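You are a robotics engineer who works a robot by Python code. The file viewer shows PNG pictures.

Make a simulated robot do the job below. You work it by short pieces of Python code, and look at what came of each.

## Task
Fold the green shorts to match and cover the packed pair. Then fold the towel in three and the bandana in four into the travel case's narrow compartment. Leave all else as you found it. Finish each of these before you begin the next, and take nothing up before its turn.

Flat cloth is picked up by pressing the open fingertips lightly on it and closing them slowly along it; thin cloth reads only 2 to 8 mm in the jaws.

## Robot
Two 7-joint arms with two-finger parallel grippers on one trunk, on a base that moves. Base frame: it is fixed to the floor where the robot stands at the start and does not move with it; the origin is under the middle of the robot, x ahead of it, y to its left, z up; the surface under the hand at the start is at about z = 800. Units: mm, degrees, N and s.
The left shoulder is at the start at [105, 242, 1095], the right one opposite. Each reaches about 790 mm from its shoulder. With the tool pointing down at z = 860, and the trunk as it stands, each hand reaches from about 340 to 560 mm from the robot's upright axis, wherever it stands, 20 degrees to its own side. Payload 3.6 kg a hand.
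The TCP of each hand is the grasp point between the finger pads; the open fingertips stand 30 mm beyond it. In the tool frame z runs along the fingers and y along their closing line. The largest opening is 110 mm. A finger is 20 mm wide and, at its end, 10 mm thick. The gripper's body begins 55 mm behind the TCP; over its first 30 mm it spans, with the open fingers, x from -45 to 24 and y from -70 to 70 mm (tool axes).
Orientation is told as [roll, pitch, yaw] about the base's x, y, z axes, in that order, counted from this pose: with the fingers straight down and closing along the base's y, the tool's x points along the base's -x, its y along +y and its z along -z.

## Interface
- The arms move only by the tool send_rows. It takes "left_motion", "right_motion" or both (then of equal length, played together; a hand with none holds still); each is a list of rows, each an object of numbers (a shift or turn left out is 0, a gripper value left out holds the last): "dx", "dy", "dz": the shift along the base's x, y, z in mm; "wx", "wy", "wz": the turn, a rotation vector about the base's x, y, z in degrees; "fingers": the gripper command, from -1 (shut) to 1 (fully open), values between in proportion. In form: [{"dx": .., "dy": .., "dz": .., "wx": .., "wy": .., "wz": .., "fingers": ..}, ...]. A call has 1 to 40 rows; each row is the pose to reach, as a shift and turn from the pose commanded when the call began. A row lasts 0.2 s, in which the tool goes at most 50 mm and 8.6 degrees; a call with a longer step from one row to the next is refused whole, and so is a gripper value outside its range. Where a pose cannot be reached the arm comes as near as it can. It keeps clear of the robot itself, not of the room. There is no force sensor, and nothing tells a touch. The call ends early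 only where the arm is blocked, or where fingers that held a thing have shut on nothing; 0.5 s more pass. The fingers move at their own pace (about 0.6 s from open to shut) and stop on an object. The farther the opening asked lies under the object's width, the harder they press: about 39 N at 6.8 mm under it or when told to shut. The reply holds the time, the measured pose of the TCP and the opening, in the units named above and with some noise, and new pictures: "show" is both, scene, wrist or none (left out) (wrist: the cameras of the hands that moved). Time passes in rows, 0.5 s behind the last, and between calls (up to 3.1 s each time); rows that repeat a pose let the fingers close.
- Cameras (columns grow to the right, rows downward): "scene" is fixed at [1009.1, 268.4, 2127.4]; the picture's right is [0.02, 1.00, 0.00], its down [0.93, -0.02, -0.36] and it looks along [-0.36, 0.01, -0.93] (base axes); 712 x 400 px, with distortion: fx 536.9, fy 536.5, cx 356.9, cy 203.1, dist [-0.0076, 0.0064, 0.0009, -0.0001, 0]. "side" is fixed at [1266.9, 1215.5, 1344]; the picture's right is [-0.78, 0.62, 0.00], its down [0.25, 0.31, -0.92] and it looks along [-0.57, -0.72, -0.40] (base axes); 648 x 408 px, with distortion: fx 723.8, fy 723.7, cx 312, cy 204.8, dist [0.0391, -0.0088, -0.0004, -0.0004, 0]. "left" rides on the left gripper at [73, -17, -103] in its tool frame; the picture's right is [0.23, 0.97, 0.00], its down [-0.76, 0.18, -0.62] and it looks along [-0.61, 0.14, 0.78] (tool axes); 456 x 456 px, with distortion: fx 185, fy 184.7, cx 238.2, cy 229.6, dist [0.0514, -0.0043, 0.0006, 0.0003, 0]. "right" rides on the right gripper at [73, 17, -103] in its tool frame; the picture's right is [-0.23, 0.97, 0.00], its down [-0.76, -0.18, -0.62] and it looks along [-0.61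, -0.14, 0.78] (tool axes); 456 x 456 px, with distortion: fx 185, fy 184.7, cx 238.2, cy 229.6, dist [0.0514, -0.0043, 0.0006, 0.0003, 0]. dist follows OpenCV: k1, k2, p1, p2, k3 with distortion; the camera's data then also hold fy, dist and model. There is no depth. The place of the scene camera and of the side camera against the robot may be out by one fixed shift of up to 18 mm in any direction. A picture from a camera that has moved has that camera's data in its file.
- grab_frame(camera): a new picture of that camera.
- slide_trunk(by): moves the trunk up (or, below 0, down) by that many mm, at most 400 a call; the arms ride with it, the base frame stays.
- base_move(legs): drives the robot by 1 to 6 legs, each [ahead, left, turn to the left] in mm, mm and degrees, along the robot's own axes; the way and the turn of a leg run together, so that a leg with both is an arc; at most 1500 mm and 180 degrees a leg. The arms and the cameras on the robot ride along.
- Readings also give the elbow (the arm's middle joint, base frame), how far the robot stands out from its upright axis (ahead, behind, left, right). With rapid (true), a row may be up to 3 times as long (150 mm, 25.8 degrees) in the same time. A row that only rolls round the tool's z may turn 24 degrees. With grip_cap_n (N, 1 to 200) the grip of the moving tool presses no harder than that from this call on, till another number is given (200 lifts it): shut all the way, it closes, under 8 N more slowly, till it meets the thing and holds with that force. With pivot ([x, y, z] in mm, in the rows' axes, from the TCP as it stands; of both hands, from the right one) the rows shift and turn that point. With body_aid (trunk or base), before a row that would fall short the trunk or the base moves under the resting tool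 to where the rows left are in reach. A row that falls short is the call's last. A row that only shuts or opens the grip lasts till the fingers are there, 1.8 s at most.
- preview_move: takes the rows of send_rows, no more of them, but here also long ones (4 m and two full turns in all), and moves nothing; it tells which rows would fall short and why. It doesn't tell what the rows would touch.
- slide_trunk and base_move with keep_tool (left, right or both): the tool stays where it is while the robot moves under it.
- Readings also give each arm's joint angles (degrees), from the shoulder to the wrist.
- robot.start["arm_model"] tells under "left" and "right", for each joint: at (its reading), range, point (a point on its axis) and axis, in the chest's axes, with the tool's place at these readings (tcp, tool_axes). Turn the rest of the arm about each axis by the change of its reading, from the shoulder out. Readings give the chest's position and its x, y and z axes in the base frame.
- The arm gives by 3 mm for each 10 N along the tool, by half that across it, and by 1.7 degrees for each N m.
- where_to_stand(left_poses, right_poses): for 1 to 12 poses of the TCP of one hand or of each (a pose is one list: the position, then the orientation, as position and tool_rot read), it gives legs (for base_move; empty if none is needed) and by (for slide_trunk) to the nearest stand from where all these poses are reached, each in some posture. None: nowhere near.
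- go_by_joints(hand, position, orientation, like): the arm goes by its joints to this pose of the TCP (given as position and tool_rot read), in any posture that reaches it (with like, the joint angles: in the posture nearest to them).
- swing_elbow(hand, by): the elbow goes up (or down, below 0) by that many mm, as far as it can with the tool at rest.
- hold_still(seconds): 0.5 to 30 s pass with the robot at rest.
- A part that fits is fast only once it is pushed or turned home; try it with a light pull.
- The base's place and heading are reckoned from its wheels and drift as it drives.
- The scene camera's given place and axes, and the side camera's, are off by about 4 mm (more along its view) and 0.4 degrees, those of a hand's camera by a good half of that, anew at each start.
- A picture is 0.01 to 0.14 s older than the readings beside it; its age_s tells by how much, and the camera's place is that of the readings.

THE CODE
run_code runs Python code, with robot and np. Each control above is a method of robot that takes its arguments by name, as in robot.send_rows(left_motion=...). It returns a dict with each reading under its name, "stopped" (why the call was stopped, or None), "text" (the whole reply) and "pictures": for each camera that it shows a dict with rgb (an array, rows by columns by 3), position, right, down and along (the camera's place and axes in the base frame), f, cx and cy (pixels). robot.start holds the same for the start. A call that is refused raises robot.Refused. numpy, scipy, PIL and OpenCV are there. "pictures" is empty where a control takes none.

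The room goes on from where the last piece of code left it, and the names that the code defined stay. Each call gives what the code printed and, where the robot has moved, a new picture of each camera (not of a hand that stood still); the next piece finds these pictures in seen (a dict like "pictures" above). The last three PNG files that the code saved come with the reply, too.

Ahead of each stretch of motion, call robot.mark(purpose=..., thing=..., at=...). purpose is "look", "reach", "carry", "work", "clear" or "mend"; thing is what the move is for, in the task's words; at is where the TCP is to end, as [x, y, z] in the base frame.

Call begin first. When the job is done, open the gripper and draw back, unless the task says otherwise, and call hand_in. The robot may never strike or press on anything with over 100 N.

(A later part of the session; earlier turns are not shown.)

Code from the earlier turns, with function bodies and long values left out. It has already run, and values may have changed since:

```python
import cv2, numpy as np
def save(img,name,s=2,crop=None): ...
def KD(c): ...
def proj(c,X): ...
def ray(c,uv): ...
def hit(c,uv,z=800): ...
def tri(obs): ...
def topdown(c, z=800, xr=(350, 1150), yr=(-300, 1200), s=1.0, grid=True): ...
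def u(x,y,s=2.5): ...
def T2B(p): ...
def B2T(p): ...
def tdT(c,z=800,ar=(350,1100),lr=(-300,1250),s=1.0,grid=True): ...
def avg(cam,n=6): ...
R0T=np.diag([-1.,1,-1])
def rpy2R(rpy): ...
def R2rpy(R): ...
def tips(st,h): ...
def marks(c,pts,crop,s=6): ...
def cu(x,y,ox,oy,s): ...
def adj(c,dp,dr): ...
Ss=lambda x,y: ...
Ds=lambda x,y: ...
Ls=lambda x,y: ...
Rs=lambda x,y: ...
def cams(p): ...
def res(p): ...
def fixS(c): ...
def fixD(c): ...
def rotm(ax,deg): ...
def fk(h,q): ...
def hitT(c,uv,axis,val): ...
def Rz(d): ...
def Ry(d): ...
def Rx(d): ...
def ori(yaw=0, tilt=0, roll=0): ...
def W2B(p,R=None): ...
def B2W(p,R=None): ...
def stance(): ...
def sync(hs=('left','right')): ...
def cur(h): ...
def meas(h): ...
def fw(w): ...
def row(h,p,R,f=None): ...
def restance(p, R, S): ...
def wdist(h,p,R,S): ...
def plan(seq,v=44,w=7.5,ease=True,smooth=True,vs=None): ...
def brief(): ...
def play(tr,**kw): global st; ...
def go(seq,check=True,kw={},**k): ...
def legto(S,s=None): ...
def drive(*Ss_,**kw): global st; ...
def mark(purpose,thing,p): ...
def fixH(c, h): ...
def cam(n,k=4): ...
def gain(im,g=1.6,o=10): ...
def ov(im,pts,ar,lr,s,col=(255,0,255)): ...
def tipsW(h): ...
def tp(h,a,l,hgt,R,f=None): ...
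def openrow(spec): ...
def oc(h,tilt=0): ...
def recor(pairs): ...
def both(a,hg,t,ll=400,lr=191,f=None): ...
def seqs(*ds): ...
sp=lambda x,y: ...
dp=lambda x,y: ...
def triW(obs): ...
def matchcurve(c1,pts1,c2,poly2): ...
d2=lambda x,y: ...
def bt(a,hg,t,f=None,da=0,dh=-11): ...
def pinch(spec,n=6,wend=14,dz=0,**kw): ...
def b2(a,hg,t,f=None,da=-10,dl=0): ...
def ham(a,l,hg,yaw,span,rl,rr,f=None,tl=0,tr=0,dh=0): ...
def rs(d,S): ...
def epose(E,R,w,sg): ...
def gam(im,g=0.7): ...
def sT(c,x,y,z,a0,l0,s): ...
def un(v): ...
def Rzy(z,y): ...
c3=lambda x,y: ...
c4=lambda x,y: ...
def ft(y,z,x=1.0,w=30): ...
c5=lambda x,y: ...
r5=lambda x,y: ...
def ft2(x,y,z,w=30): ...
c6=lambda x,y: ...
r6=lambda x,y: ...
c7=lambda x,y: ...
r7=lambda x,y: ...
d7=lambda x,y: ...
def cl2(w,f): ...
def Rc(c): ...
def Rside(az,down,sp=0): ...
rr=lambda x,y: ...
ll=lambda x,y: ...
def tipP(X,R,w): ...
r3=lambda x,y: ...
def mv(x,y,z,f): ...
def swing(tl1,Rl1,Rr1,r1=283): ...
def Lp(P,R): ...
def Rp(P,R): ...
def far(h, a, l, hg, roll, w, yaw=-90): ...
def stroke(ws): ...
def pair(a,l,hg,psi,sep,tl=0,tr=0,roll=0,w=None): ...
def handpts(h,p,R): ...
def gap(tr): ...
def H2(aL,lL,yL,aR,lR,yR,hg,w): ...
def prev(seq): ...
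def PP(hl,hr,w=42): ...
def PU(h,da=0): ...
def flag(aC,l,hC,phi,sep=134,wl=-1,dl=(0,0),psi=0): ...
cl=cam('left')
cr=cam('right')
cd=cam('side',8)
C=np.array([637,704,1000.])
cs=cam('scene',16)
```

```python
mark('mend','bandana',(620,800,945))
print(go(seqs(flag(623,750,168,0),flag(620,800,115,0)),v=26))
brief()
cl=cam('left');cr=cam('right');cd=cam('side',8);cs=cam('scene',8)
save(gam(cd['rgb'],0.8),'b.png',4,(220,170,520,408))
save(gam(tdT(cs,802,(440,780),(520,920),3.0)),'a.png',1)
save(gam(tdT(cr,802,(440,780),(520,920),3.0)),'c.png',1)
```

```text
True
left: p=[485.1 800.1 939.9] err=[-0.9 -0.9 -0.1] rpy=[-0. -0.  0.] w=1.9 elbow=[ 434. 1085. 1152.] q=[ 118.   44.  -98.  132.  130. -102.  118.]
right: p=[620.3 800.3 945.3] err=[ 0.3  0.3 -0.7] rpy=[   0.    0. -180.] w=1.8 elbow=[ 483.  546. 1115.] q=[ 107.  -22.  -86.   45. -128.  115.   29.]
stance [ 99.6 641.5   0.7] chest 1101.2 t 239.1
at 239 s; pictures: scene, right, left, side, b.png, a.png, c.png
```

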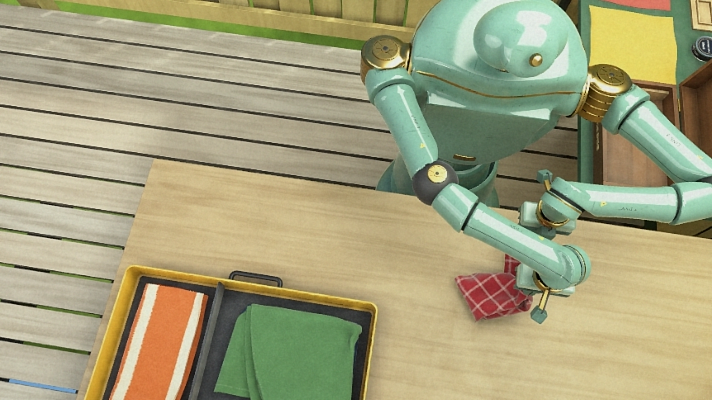

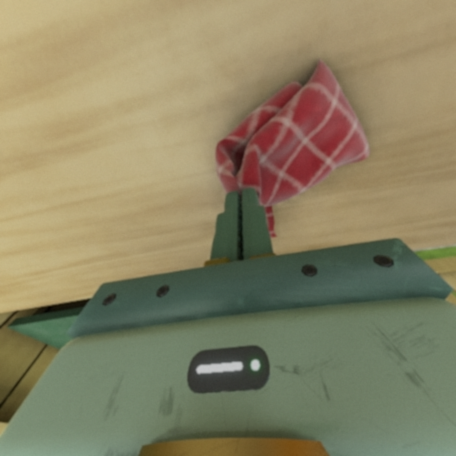

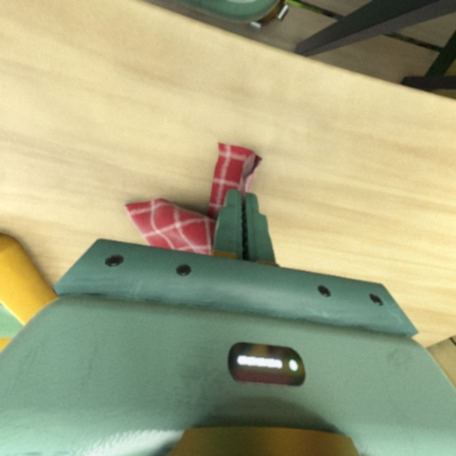

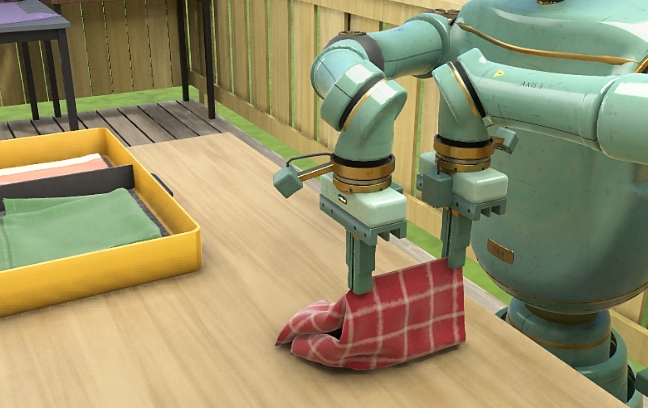

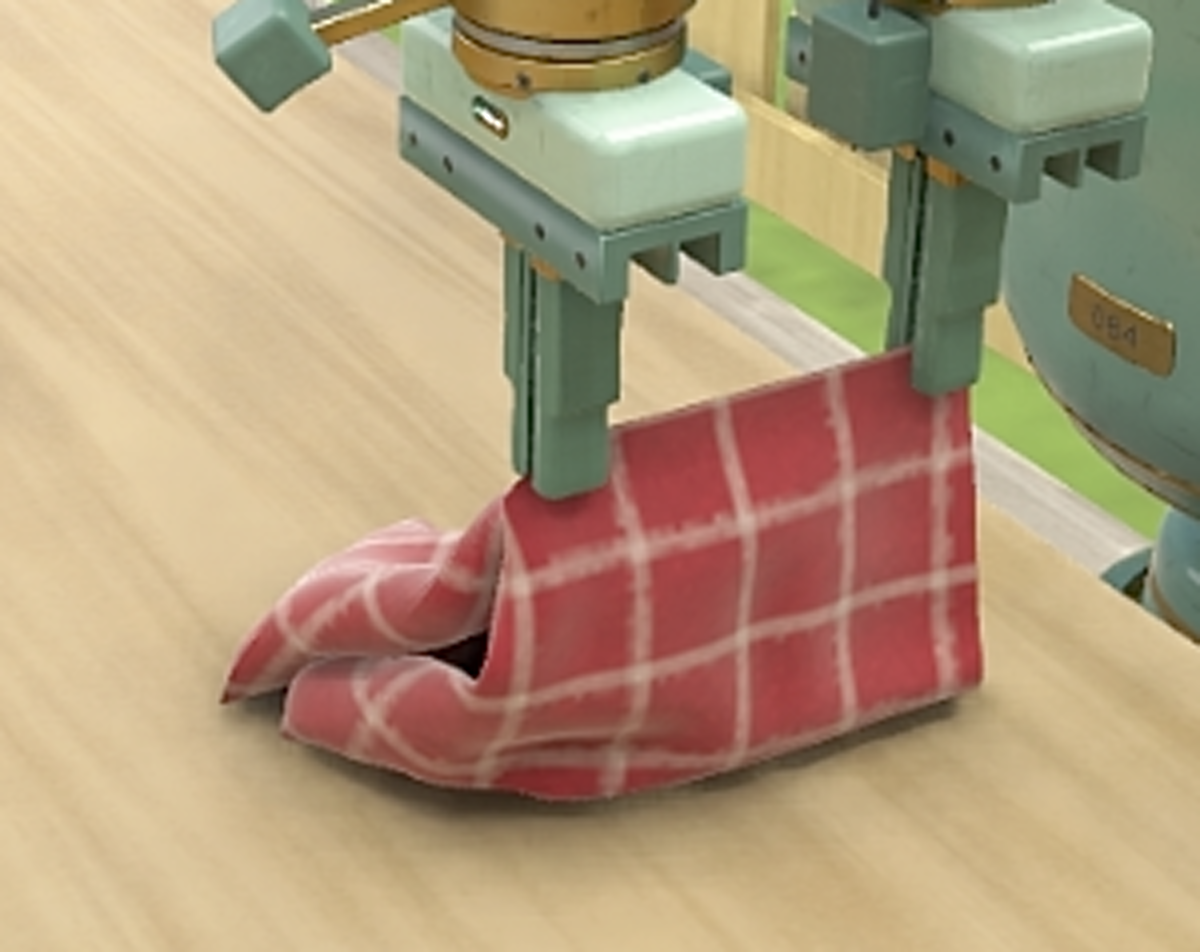

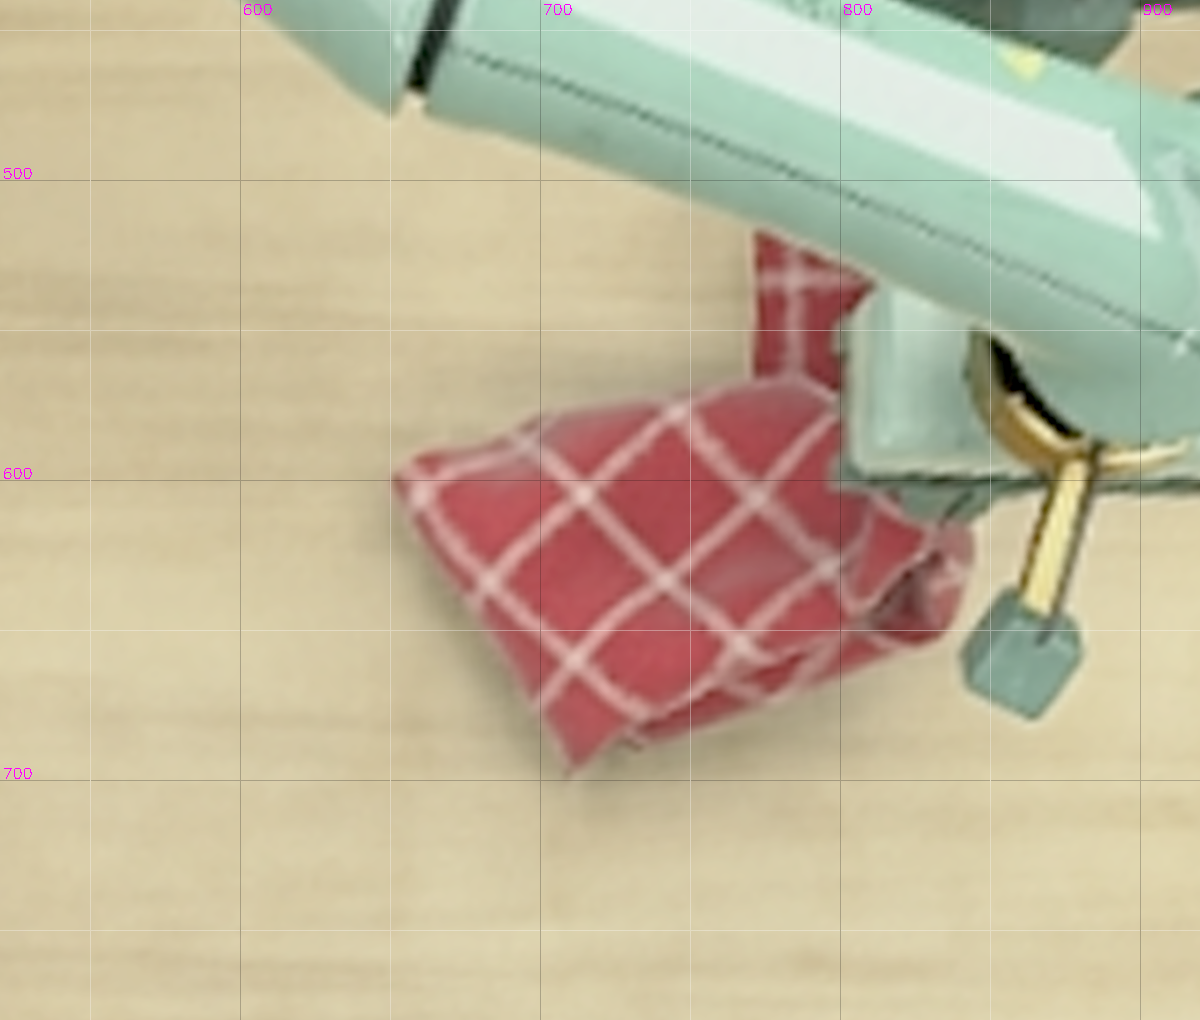

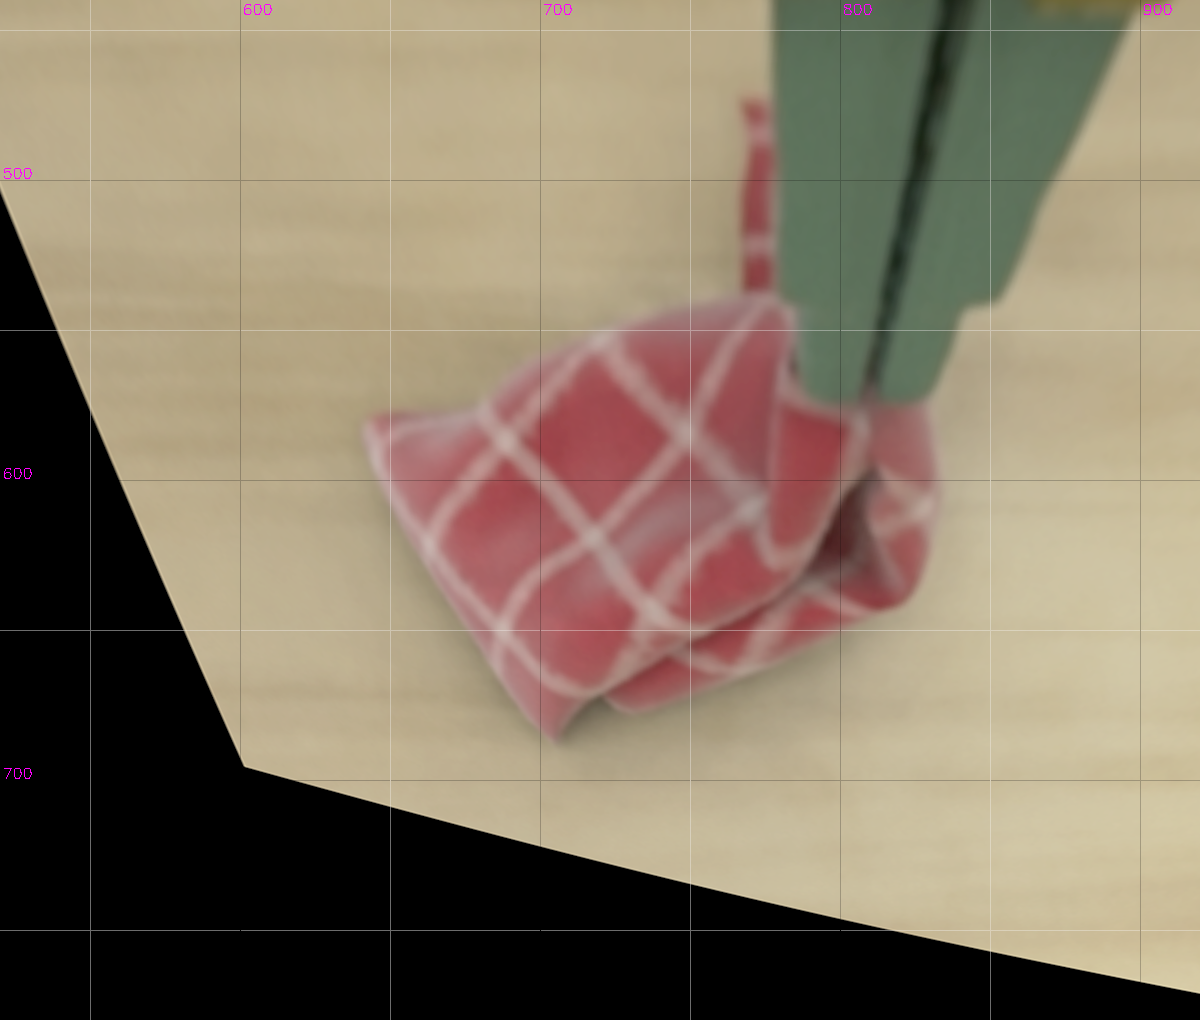

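```python
def cpin(h,K,udeg,side,u,v,hg,w,yaw):
    # corner K, edge direction udeg; side=+1 if the cloth lies to the left of that edge; outer finger's inner face at v
    U=np.array([np.cos(np.radians(udeg)),np.sin(np.radians(udeg))]);V=side*np.array([-U[1],U[0]])
    c=np.array(K)+U*u+V*(v+w/2);return tp(h,c[0],c[1],hg,ori(yaw),fw(w))
mark('mend','bandana',(600,680,875))
p,R=cur('right')
play({'right':[(p,R,fw(30))]})
print(go({'right':[(p+np.array([0,-6,22]),R,fw(38)),tp('right',612,730,110,ori(-165),fw(38)),cpin('right',(590,646),31,1,15,7,45,38,-149)]},v=36))
brief()
cr=cam('right');cd=cam('side',8);cs=cam('scene',8)
save(gam(cd['rgb'],0.8),'b.png',4,(220,170,520,408))
save(gam(tdT(cs,802,(440,780),(520,920),3.0)),'a.png',1)
save(gam(tdT(cr,803,(520,720),(580,800),5.0)),'c.png',1)
```

```text
True
left: p=[485.3 800.6 940. ] err=[-0.7 -0.4 -0. ] rpy=[-0.  0.  0.] w=1.9 elbow=[ 434. 1085. 1152.] q=[ 117.   45.  -98.  132.  130. -102.  118.]
right: p=[589.1 675.8 875.5] err=[-0.4 -0.2 -0.5] rpy=[  -0.    0. -149.] w=37.8 elbow=[ 518.  394. 1070.] q=[  98.    7.  -90.   88. -130.  109.   16.]
stance [ 99.6 641.5   0.7] chest 1102.1 t 241.6
at 242 s; pictures: scene, right, side, b.png, a.png, c.png
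```

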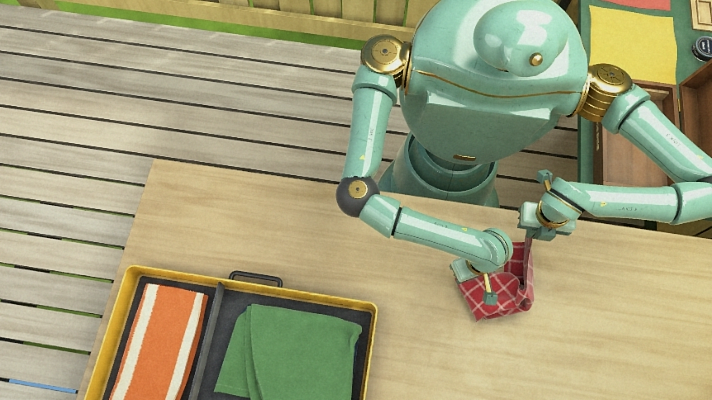

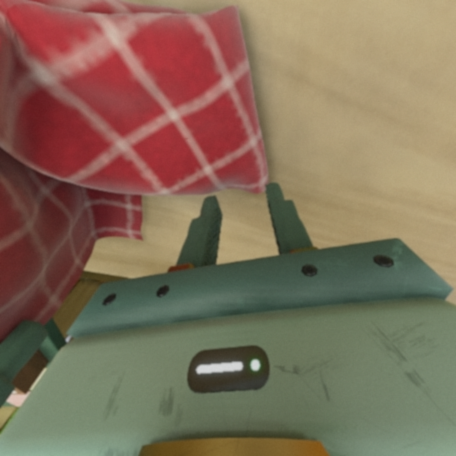

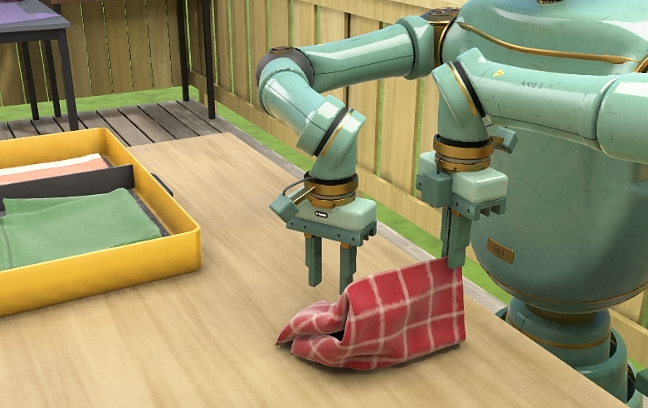

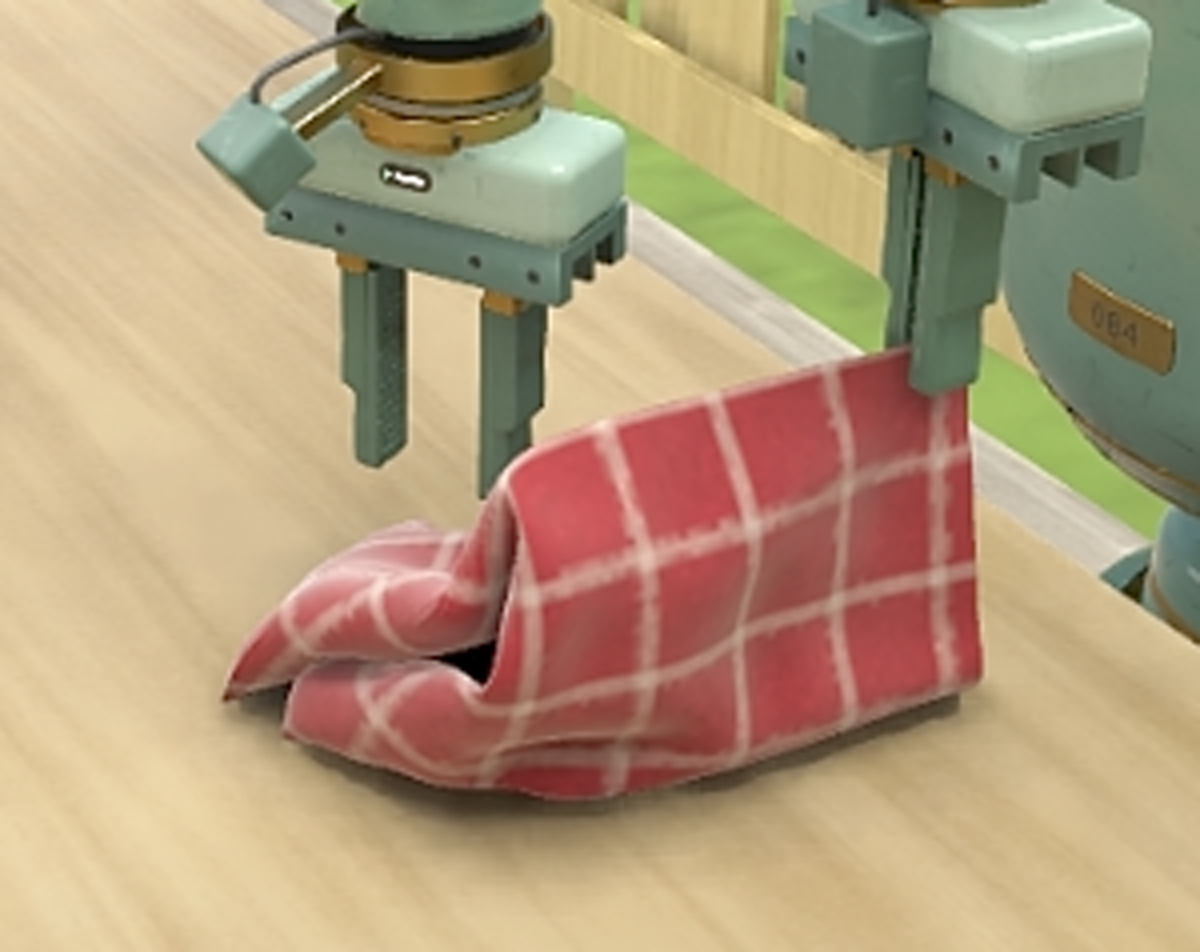

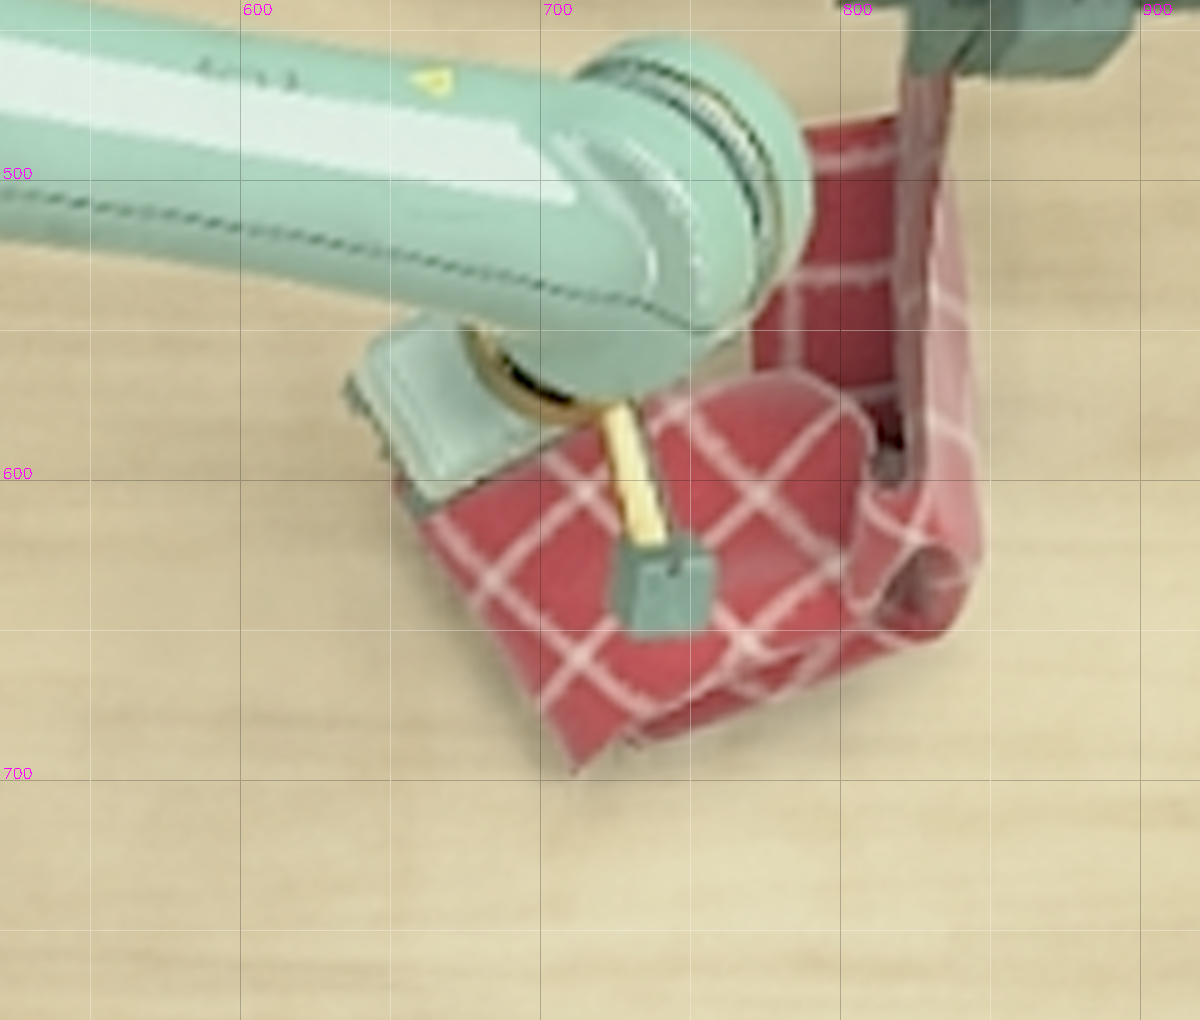

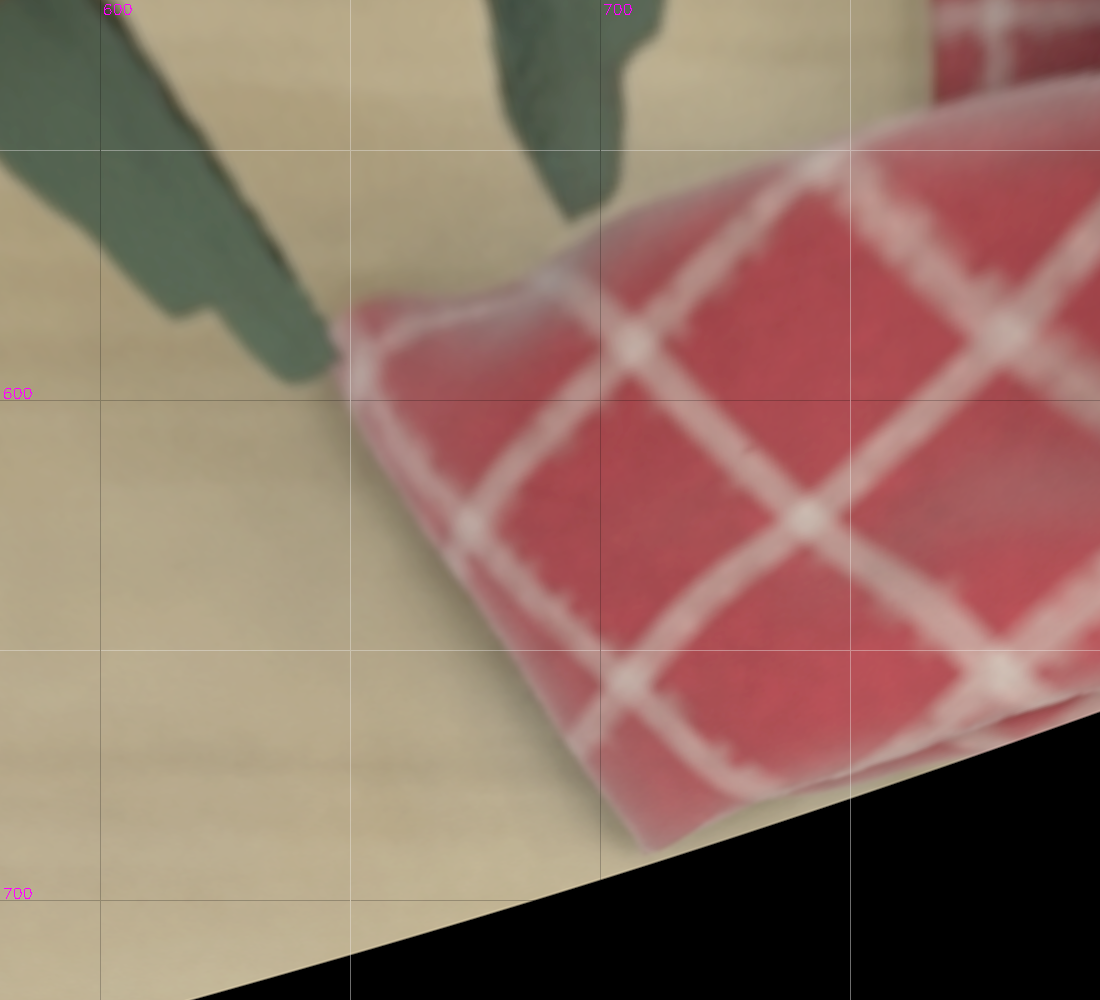

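```python
cl=cam('left',8);cr=cam('right',8)
def pw(c,a,l,z): return proj(c,T2B(np.array([[a,l,z]],float)))[0]
def uvW(c,p): return proj(c,np.array([W2B(p)]))[0]
print('camR',B2T(cr['position']).round(),'camL',B2T(cl['position']).round())
for nm,(s_,r_) in {'52/42':((634,682),(625,674)),'92/42':((660,712),(656,705)),'52/82':((604,714),(589,706)),'92/82':((634,742),(624,741)),'far tip':((698,711),(690,710))}.items():
    print(nm,triW([(cs,pw(cs,s_[0]-4,s_[1]+1,802)),(cr,pw(cr,*r_,803))]))
save(gam(cl['rgb'][150:270,90:250],0.7),'a.png',7)
save(gam(cr['rgb'][0:230,120:320],0.7),'b.png',4.5)
```

```text
camR [660. 698. 978.] camL [ 413.  784. 1043.]
52/42 (array([633.2, 677.9, 828.6]), [3.1, 3.1])
92/42 (array([658.4, 706.6, 821.5]), [3.1, 3.1])
52/82 (array([616.4, 702.2, 868.5]), [1.2, 1.2])
92/82 (array([592. , 779.5, 643.2]), [1.0, 1.0])
far tip (array([692.1, 712.1, 794.1]), [1.5, 1.5])
at 242 s; pictures: a.png, b.png
```

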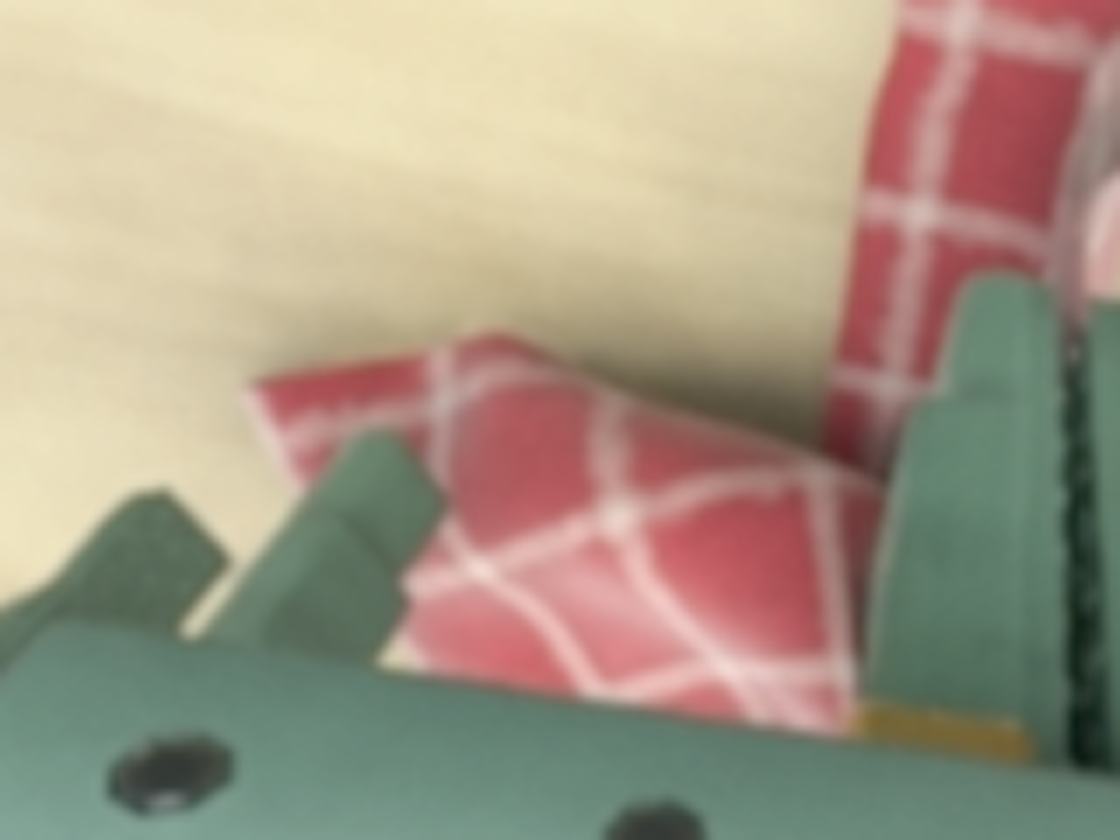

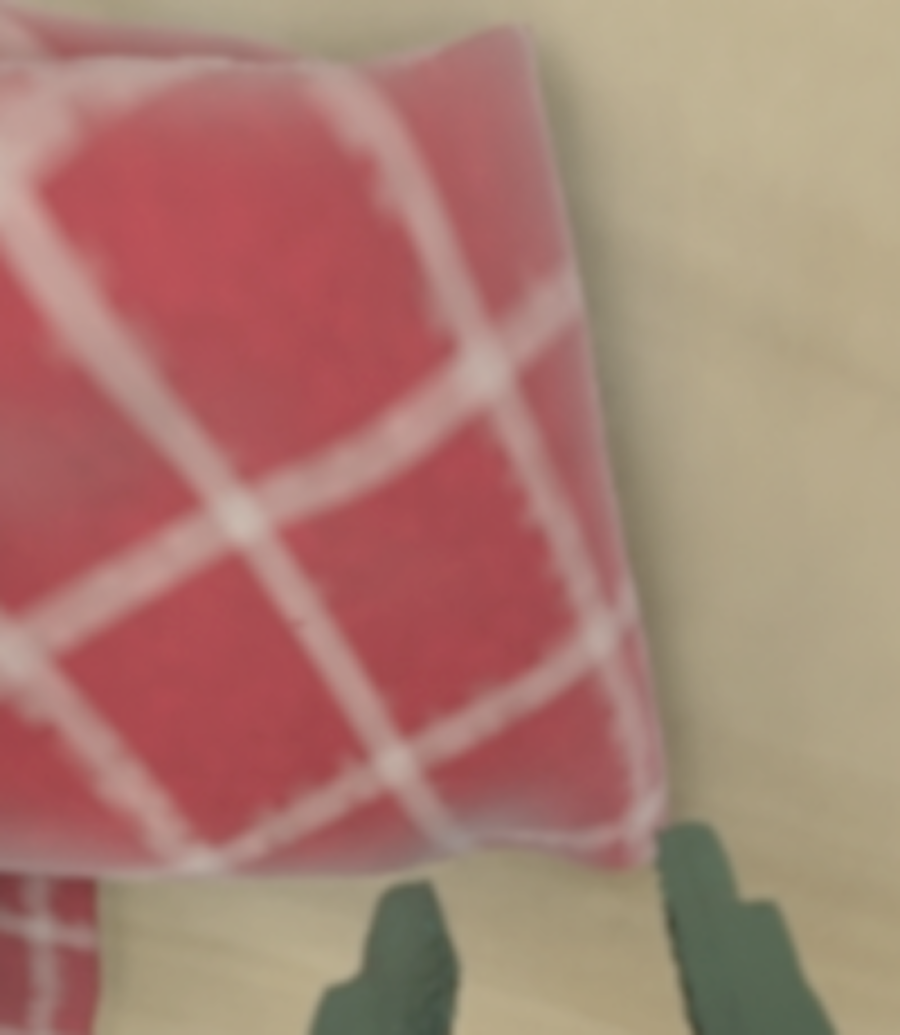

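```python
Lp={'corner':(248,388),'x1':(440,395),'x2':(480,570),'x3':(615,520),'x4':(820,470),'x5':(725,670),'x6':(600,690),'e':(495,338)}
Rp={'tip':(645,862),'A':(645,815),'B':(597,640),'Cc':(485,372),'D':(450,840),'E':(397,765),'F':(240,520),'G':(205,860),'H':(10,655)}
for k,p in Lp.items():
    u=(p[0]/7+90-0.43,p[1]/7+150-0.43);o=[]
    for j,q in Rp.items():
        v=(q[0]/4.5+120-0.39,q[1]/4.5-0.39);X,e=triW([(cl,u),(cr,v)])
        if max(e)<7 and 785<X[2]<880: o.append((j,X.round().tolist(),e))
    print(k,hitT(cl,np.array([u]),2,798).round()[0],o)
save(gam(tdT(cl,798,(520,720),(580,800),5.0)),'c.png',1)
```

```text
corner [596. 651. 798.] [('tip', [588.0, 653.0, 809.0], [3.7, 3.7]), ('A', [594.0, 652.0, 801.0], [0.6, 0.6])]
x1 [588. 690. 798.] [('D', [580.0, 693.0, 810.0], [1.6, 1.6])]
x2 [637. 697. 798.] [('E', [603.0, 707.0, 835.0], [2.8, 2.8]), ('G', [585.0, 724.0, 858.0], [5.8, 5.8])]
x3 [614. 728. 798.] [('G', [578.0, 736.0, 842.0], [2.5, 2.5])]
x4 [589. 773. 798.] [('H', [586.0, 777.0, 805.0], [3.8, 3.8])]
x5 [657. 757. 798.] [('H', [606.0, 761.0, 848.0], [1.6, 1.6])]
x6 [672. 726. 798.] [('F', [631.0, 734.0, 837.0], [1.1, 1.1]), ('H', [609.0, 747.0, 862.0], [6.7, 6.7])]
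e [571. 702. 798.] [('D', [573.0, 696.0, 794.0], [5.0, 5.0]), ('E', [580.0, 703.0, 786.0], [4.6, 4.6])]
at 242 s; pictures: c.png
```

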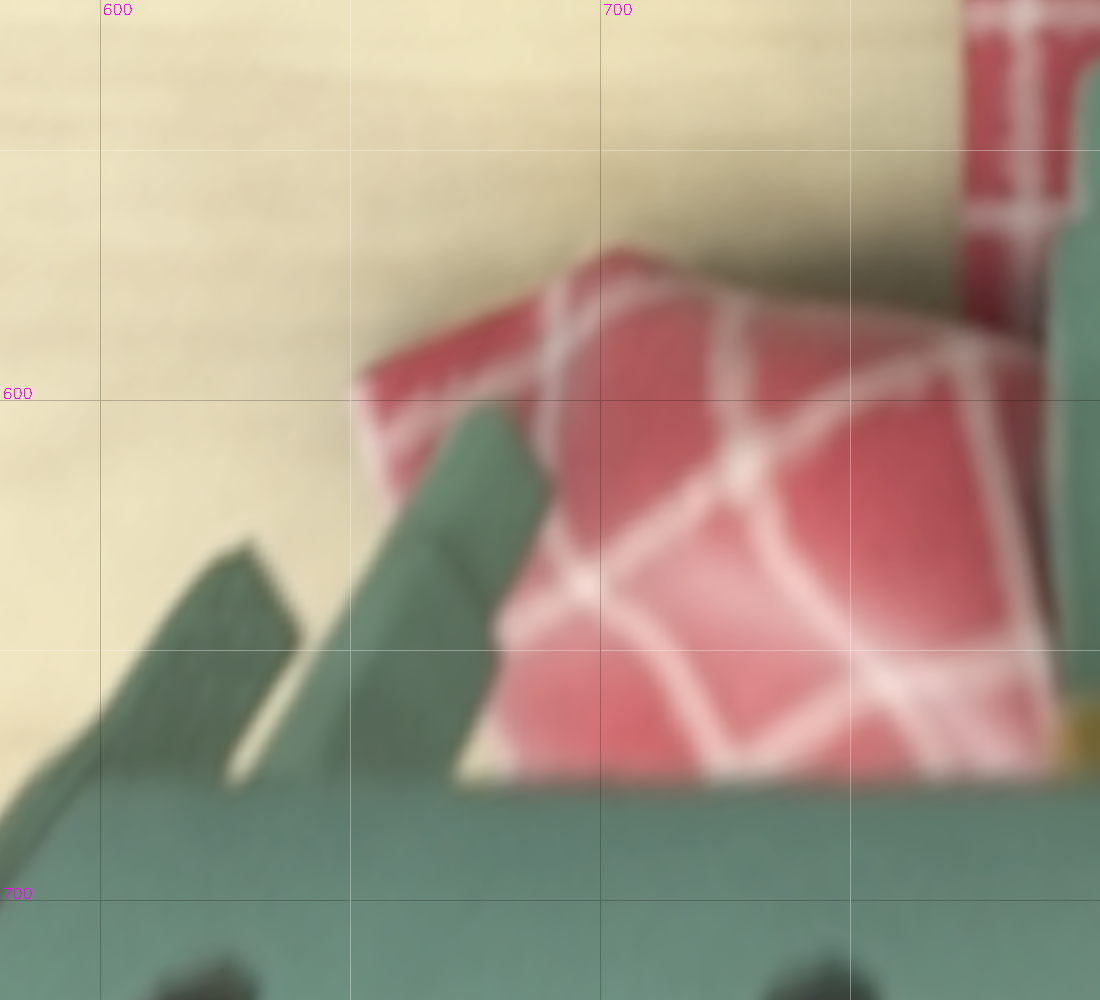

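```python
mark('mend','bandana',(505,935,855))
pr,Rr=cur('right')
print(go({'left':[tp('left',492,865,88,ori(0,0,-5),-1.),tp('left',505,935,28,ori(0,0,-12),-1.)]},v=28))
brief()
cr=cam('right');cl=cam('left');cd=cam('side',8);cs=cam('scene',8)
save(gam(cd['rgb'],0.8),'b.png',3.5,(260,190,620,408))
save(gam(tdT(cs,802,(420,760),(580,1000),3.0)),'a.png',1)
save(np.hstack([gam(tdT(cr,803,(420,720),(600,840),3.0)),gam(tdT(cl,798,(420,720),(700,940),3.0))]),'c.png',1)
```

```text
True
left: p=[504.7 941.4 851.7] err=[-0.3  0.1 -0.6] rpy=[-12.  -0.  -0.] w=1.9 elbow=[ 299. 1181. 1084.] q=[ 97.  76. -95. 126. 115. -86.  73.]
right: p=[589.3 675.8 875.6] err=[-0.2 -0.2 -0.4] rpy=[  -0.    0. -149.] w=37.8 elbow=[ 518.  394. 1070.] q=[  98.    7.  -90.   88. -130.  109.   16.]
stance [ 99.6 641.5   0.7] chest 1102.1 t 243.6
at 244 s; pictures: scene, left, side, b.png, a.png, c.png
```

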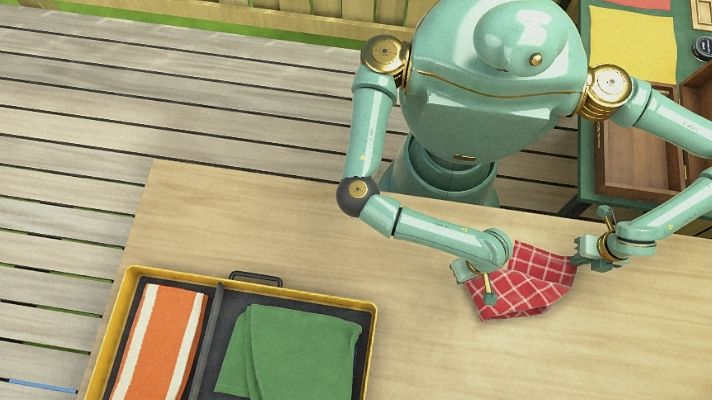

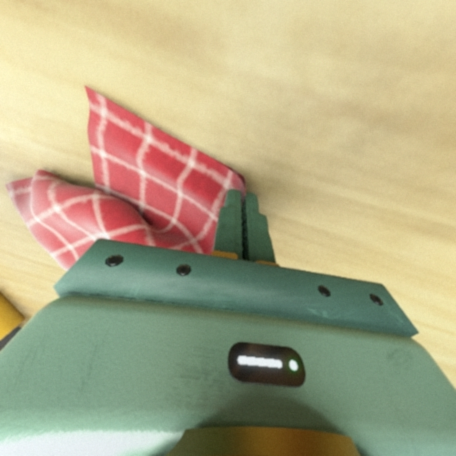

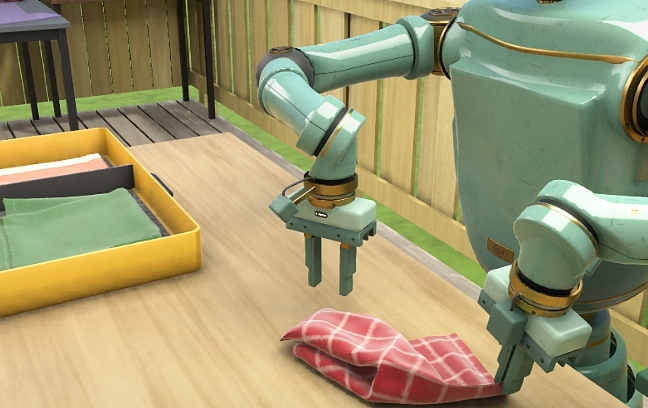

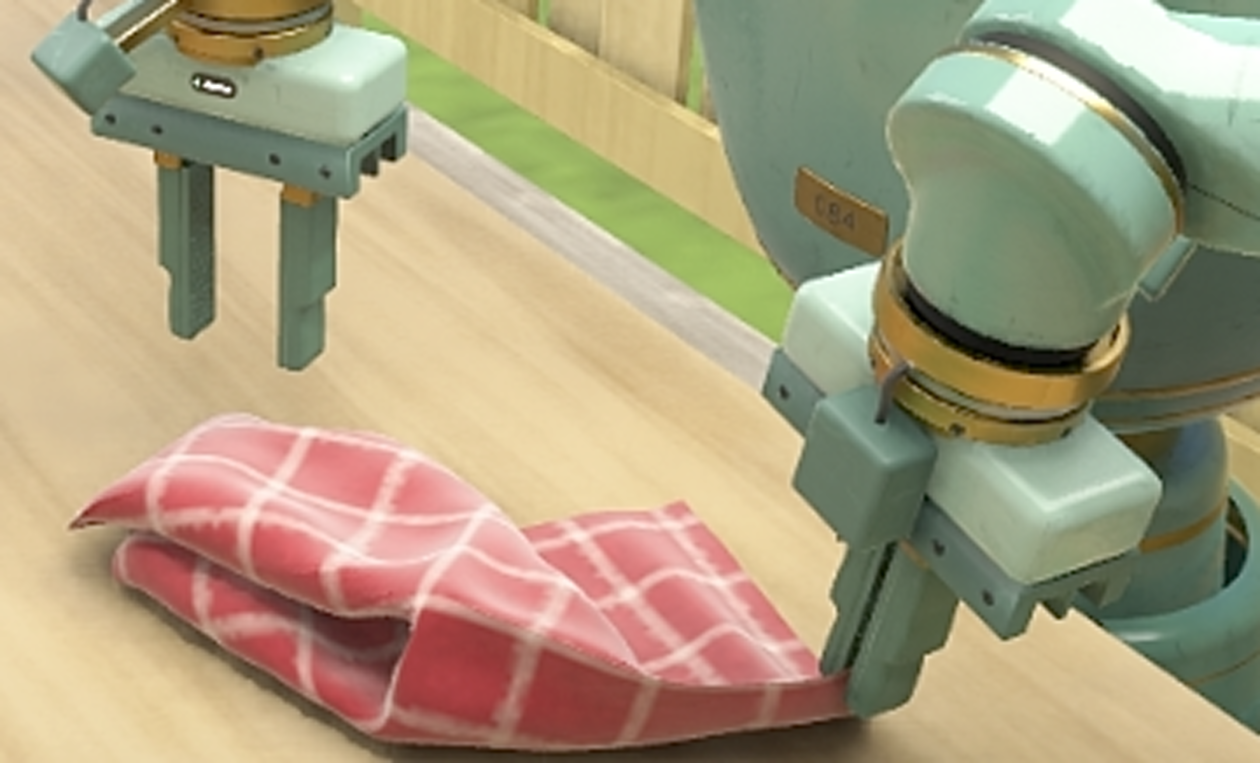

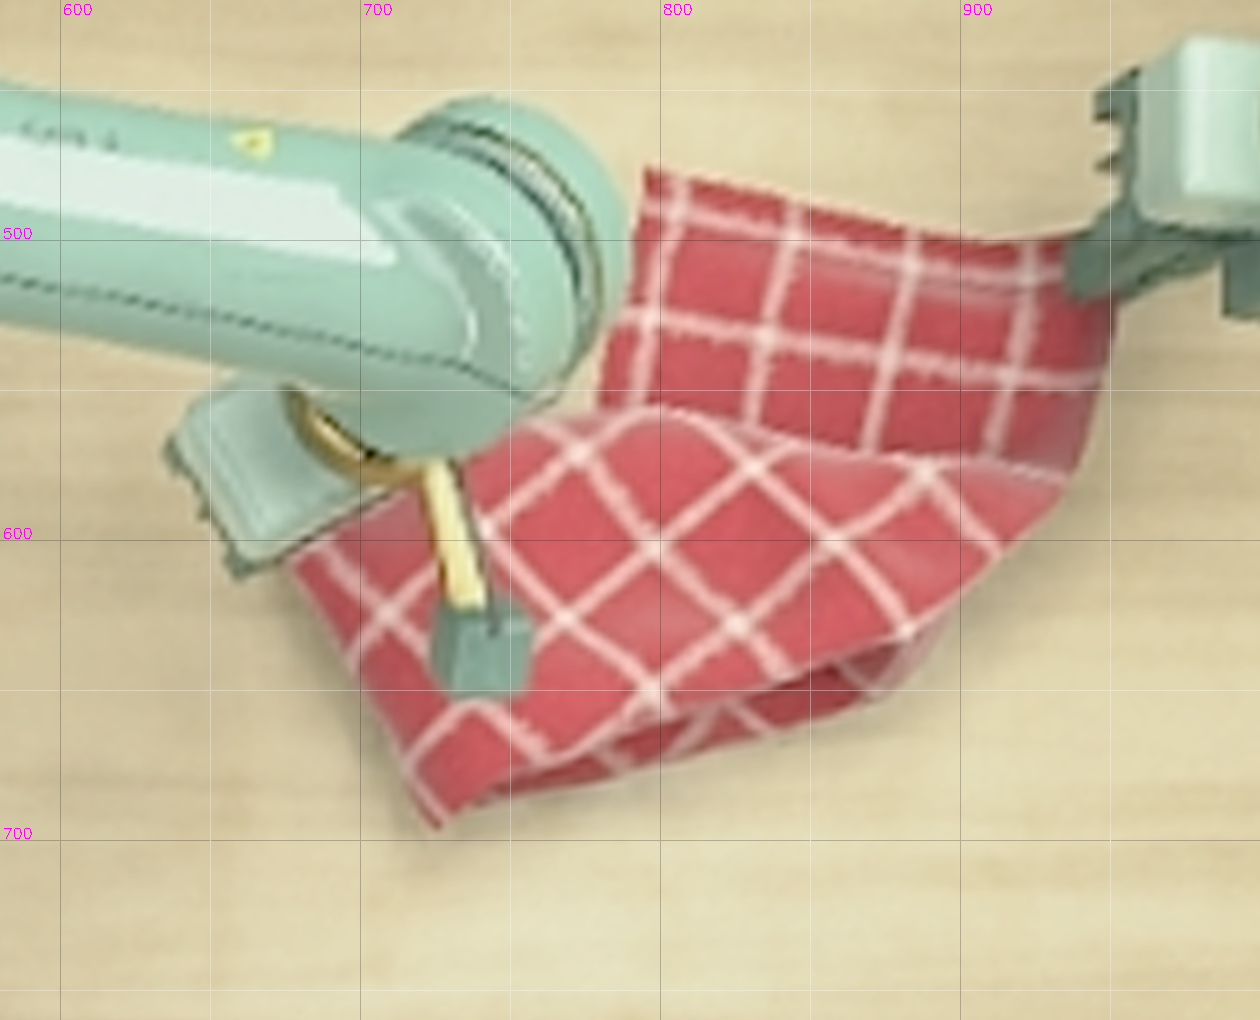

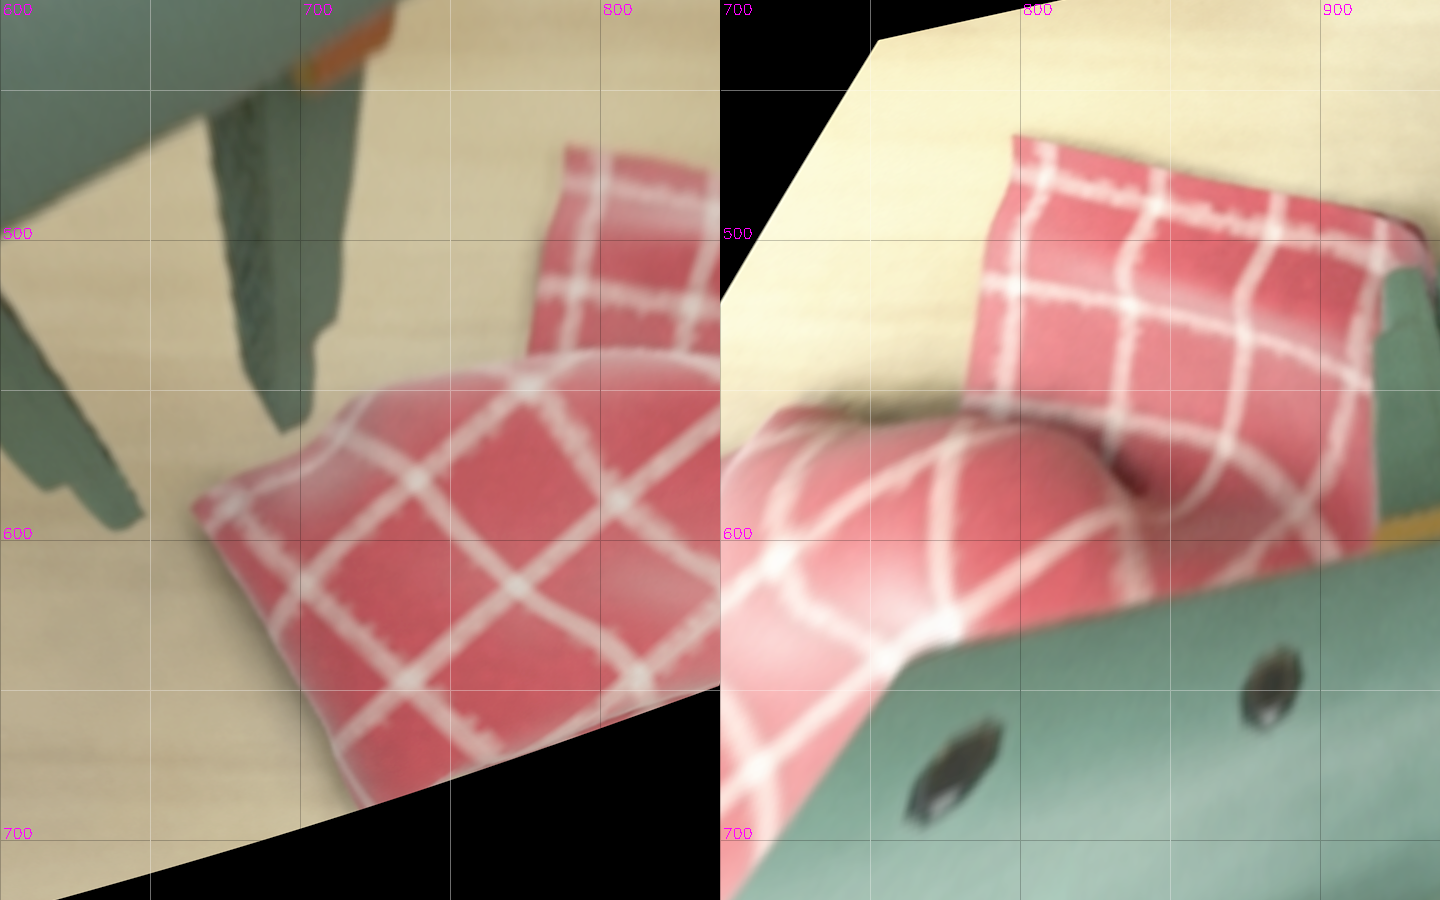

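```python
mark('mend','bandana',(510,1010,850))
print(go({'left':[tp('left',510,1005,22,ori(0,0,-12),-1.)]},v=28))
brief()
cr=cam('right');cl=cam('left');cd=cam('side',8);cs=cam('scene',8)
save(gam(cd['rgb'],0.8),'b.png',3.5,(260,190,620,408))
save(gam(tdT(cs,802,(420,760),(620,1040),3.0)),'a.png',1)
save(np.hstack([gam(tdT(cr,803,(420,720),(650,890),3.0)),gam(tdT(cl,798,(420,720),(760,1000),3.0))]),'c.png',1)
```

```text
True
left: p=[ 509.1 1011.3  846.4] err=[-0.9  0.1  0.1] rpy=[-12.   0.  -0.] w=1.9 elbow=[ 261. 1191. 1087.] q=[ 95.  83. -94. 119. 119. -87.  58.]
right: p=[589.4 676.2 875.6] err=[-0.1  0.1 -0.4] rpy=[  -0.    0. -149.] w=37.8 elbow=[ 517.  395. 1070.] q=[  98.    7.  -90.   88. -130.  109.   16.]
stance [ 99.6 641.5   0.7] chest 1102.1 t 244.8
at 245 s; pictures: scene, left, side, b.png, a.png, c.png
```

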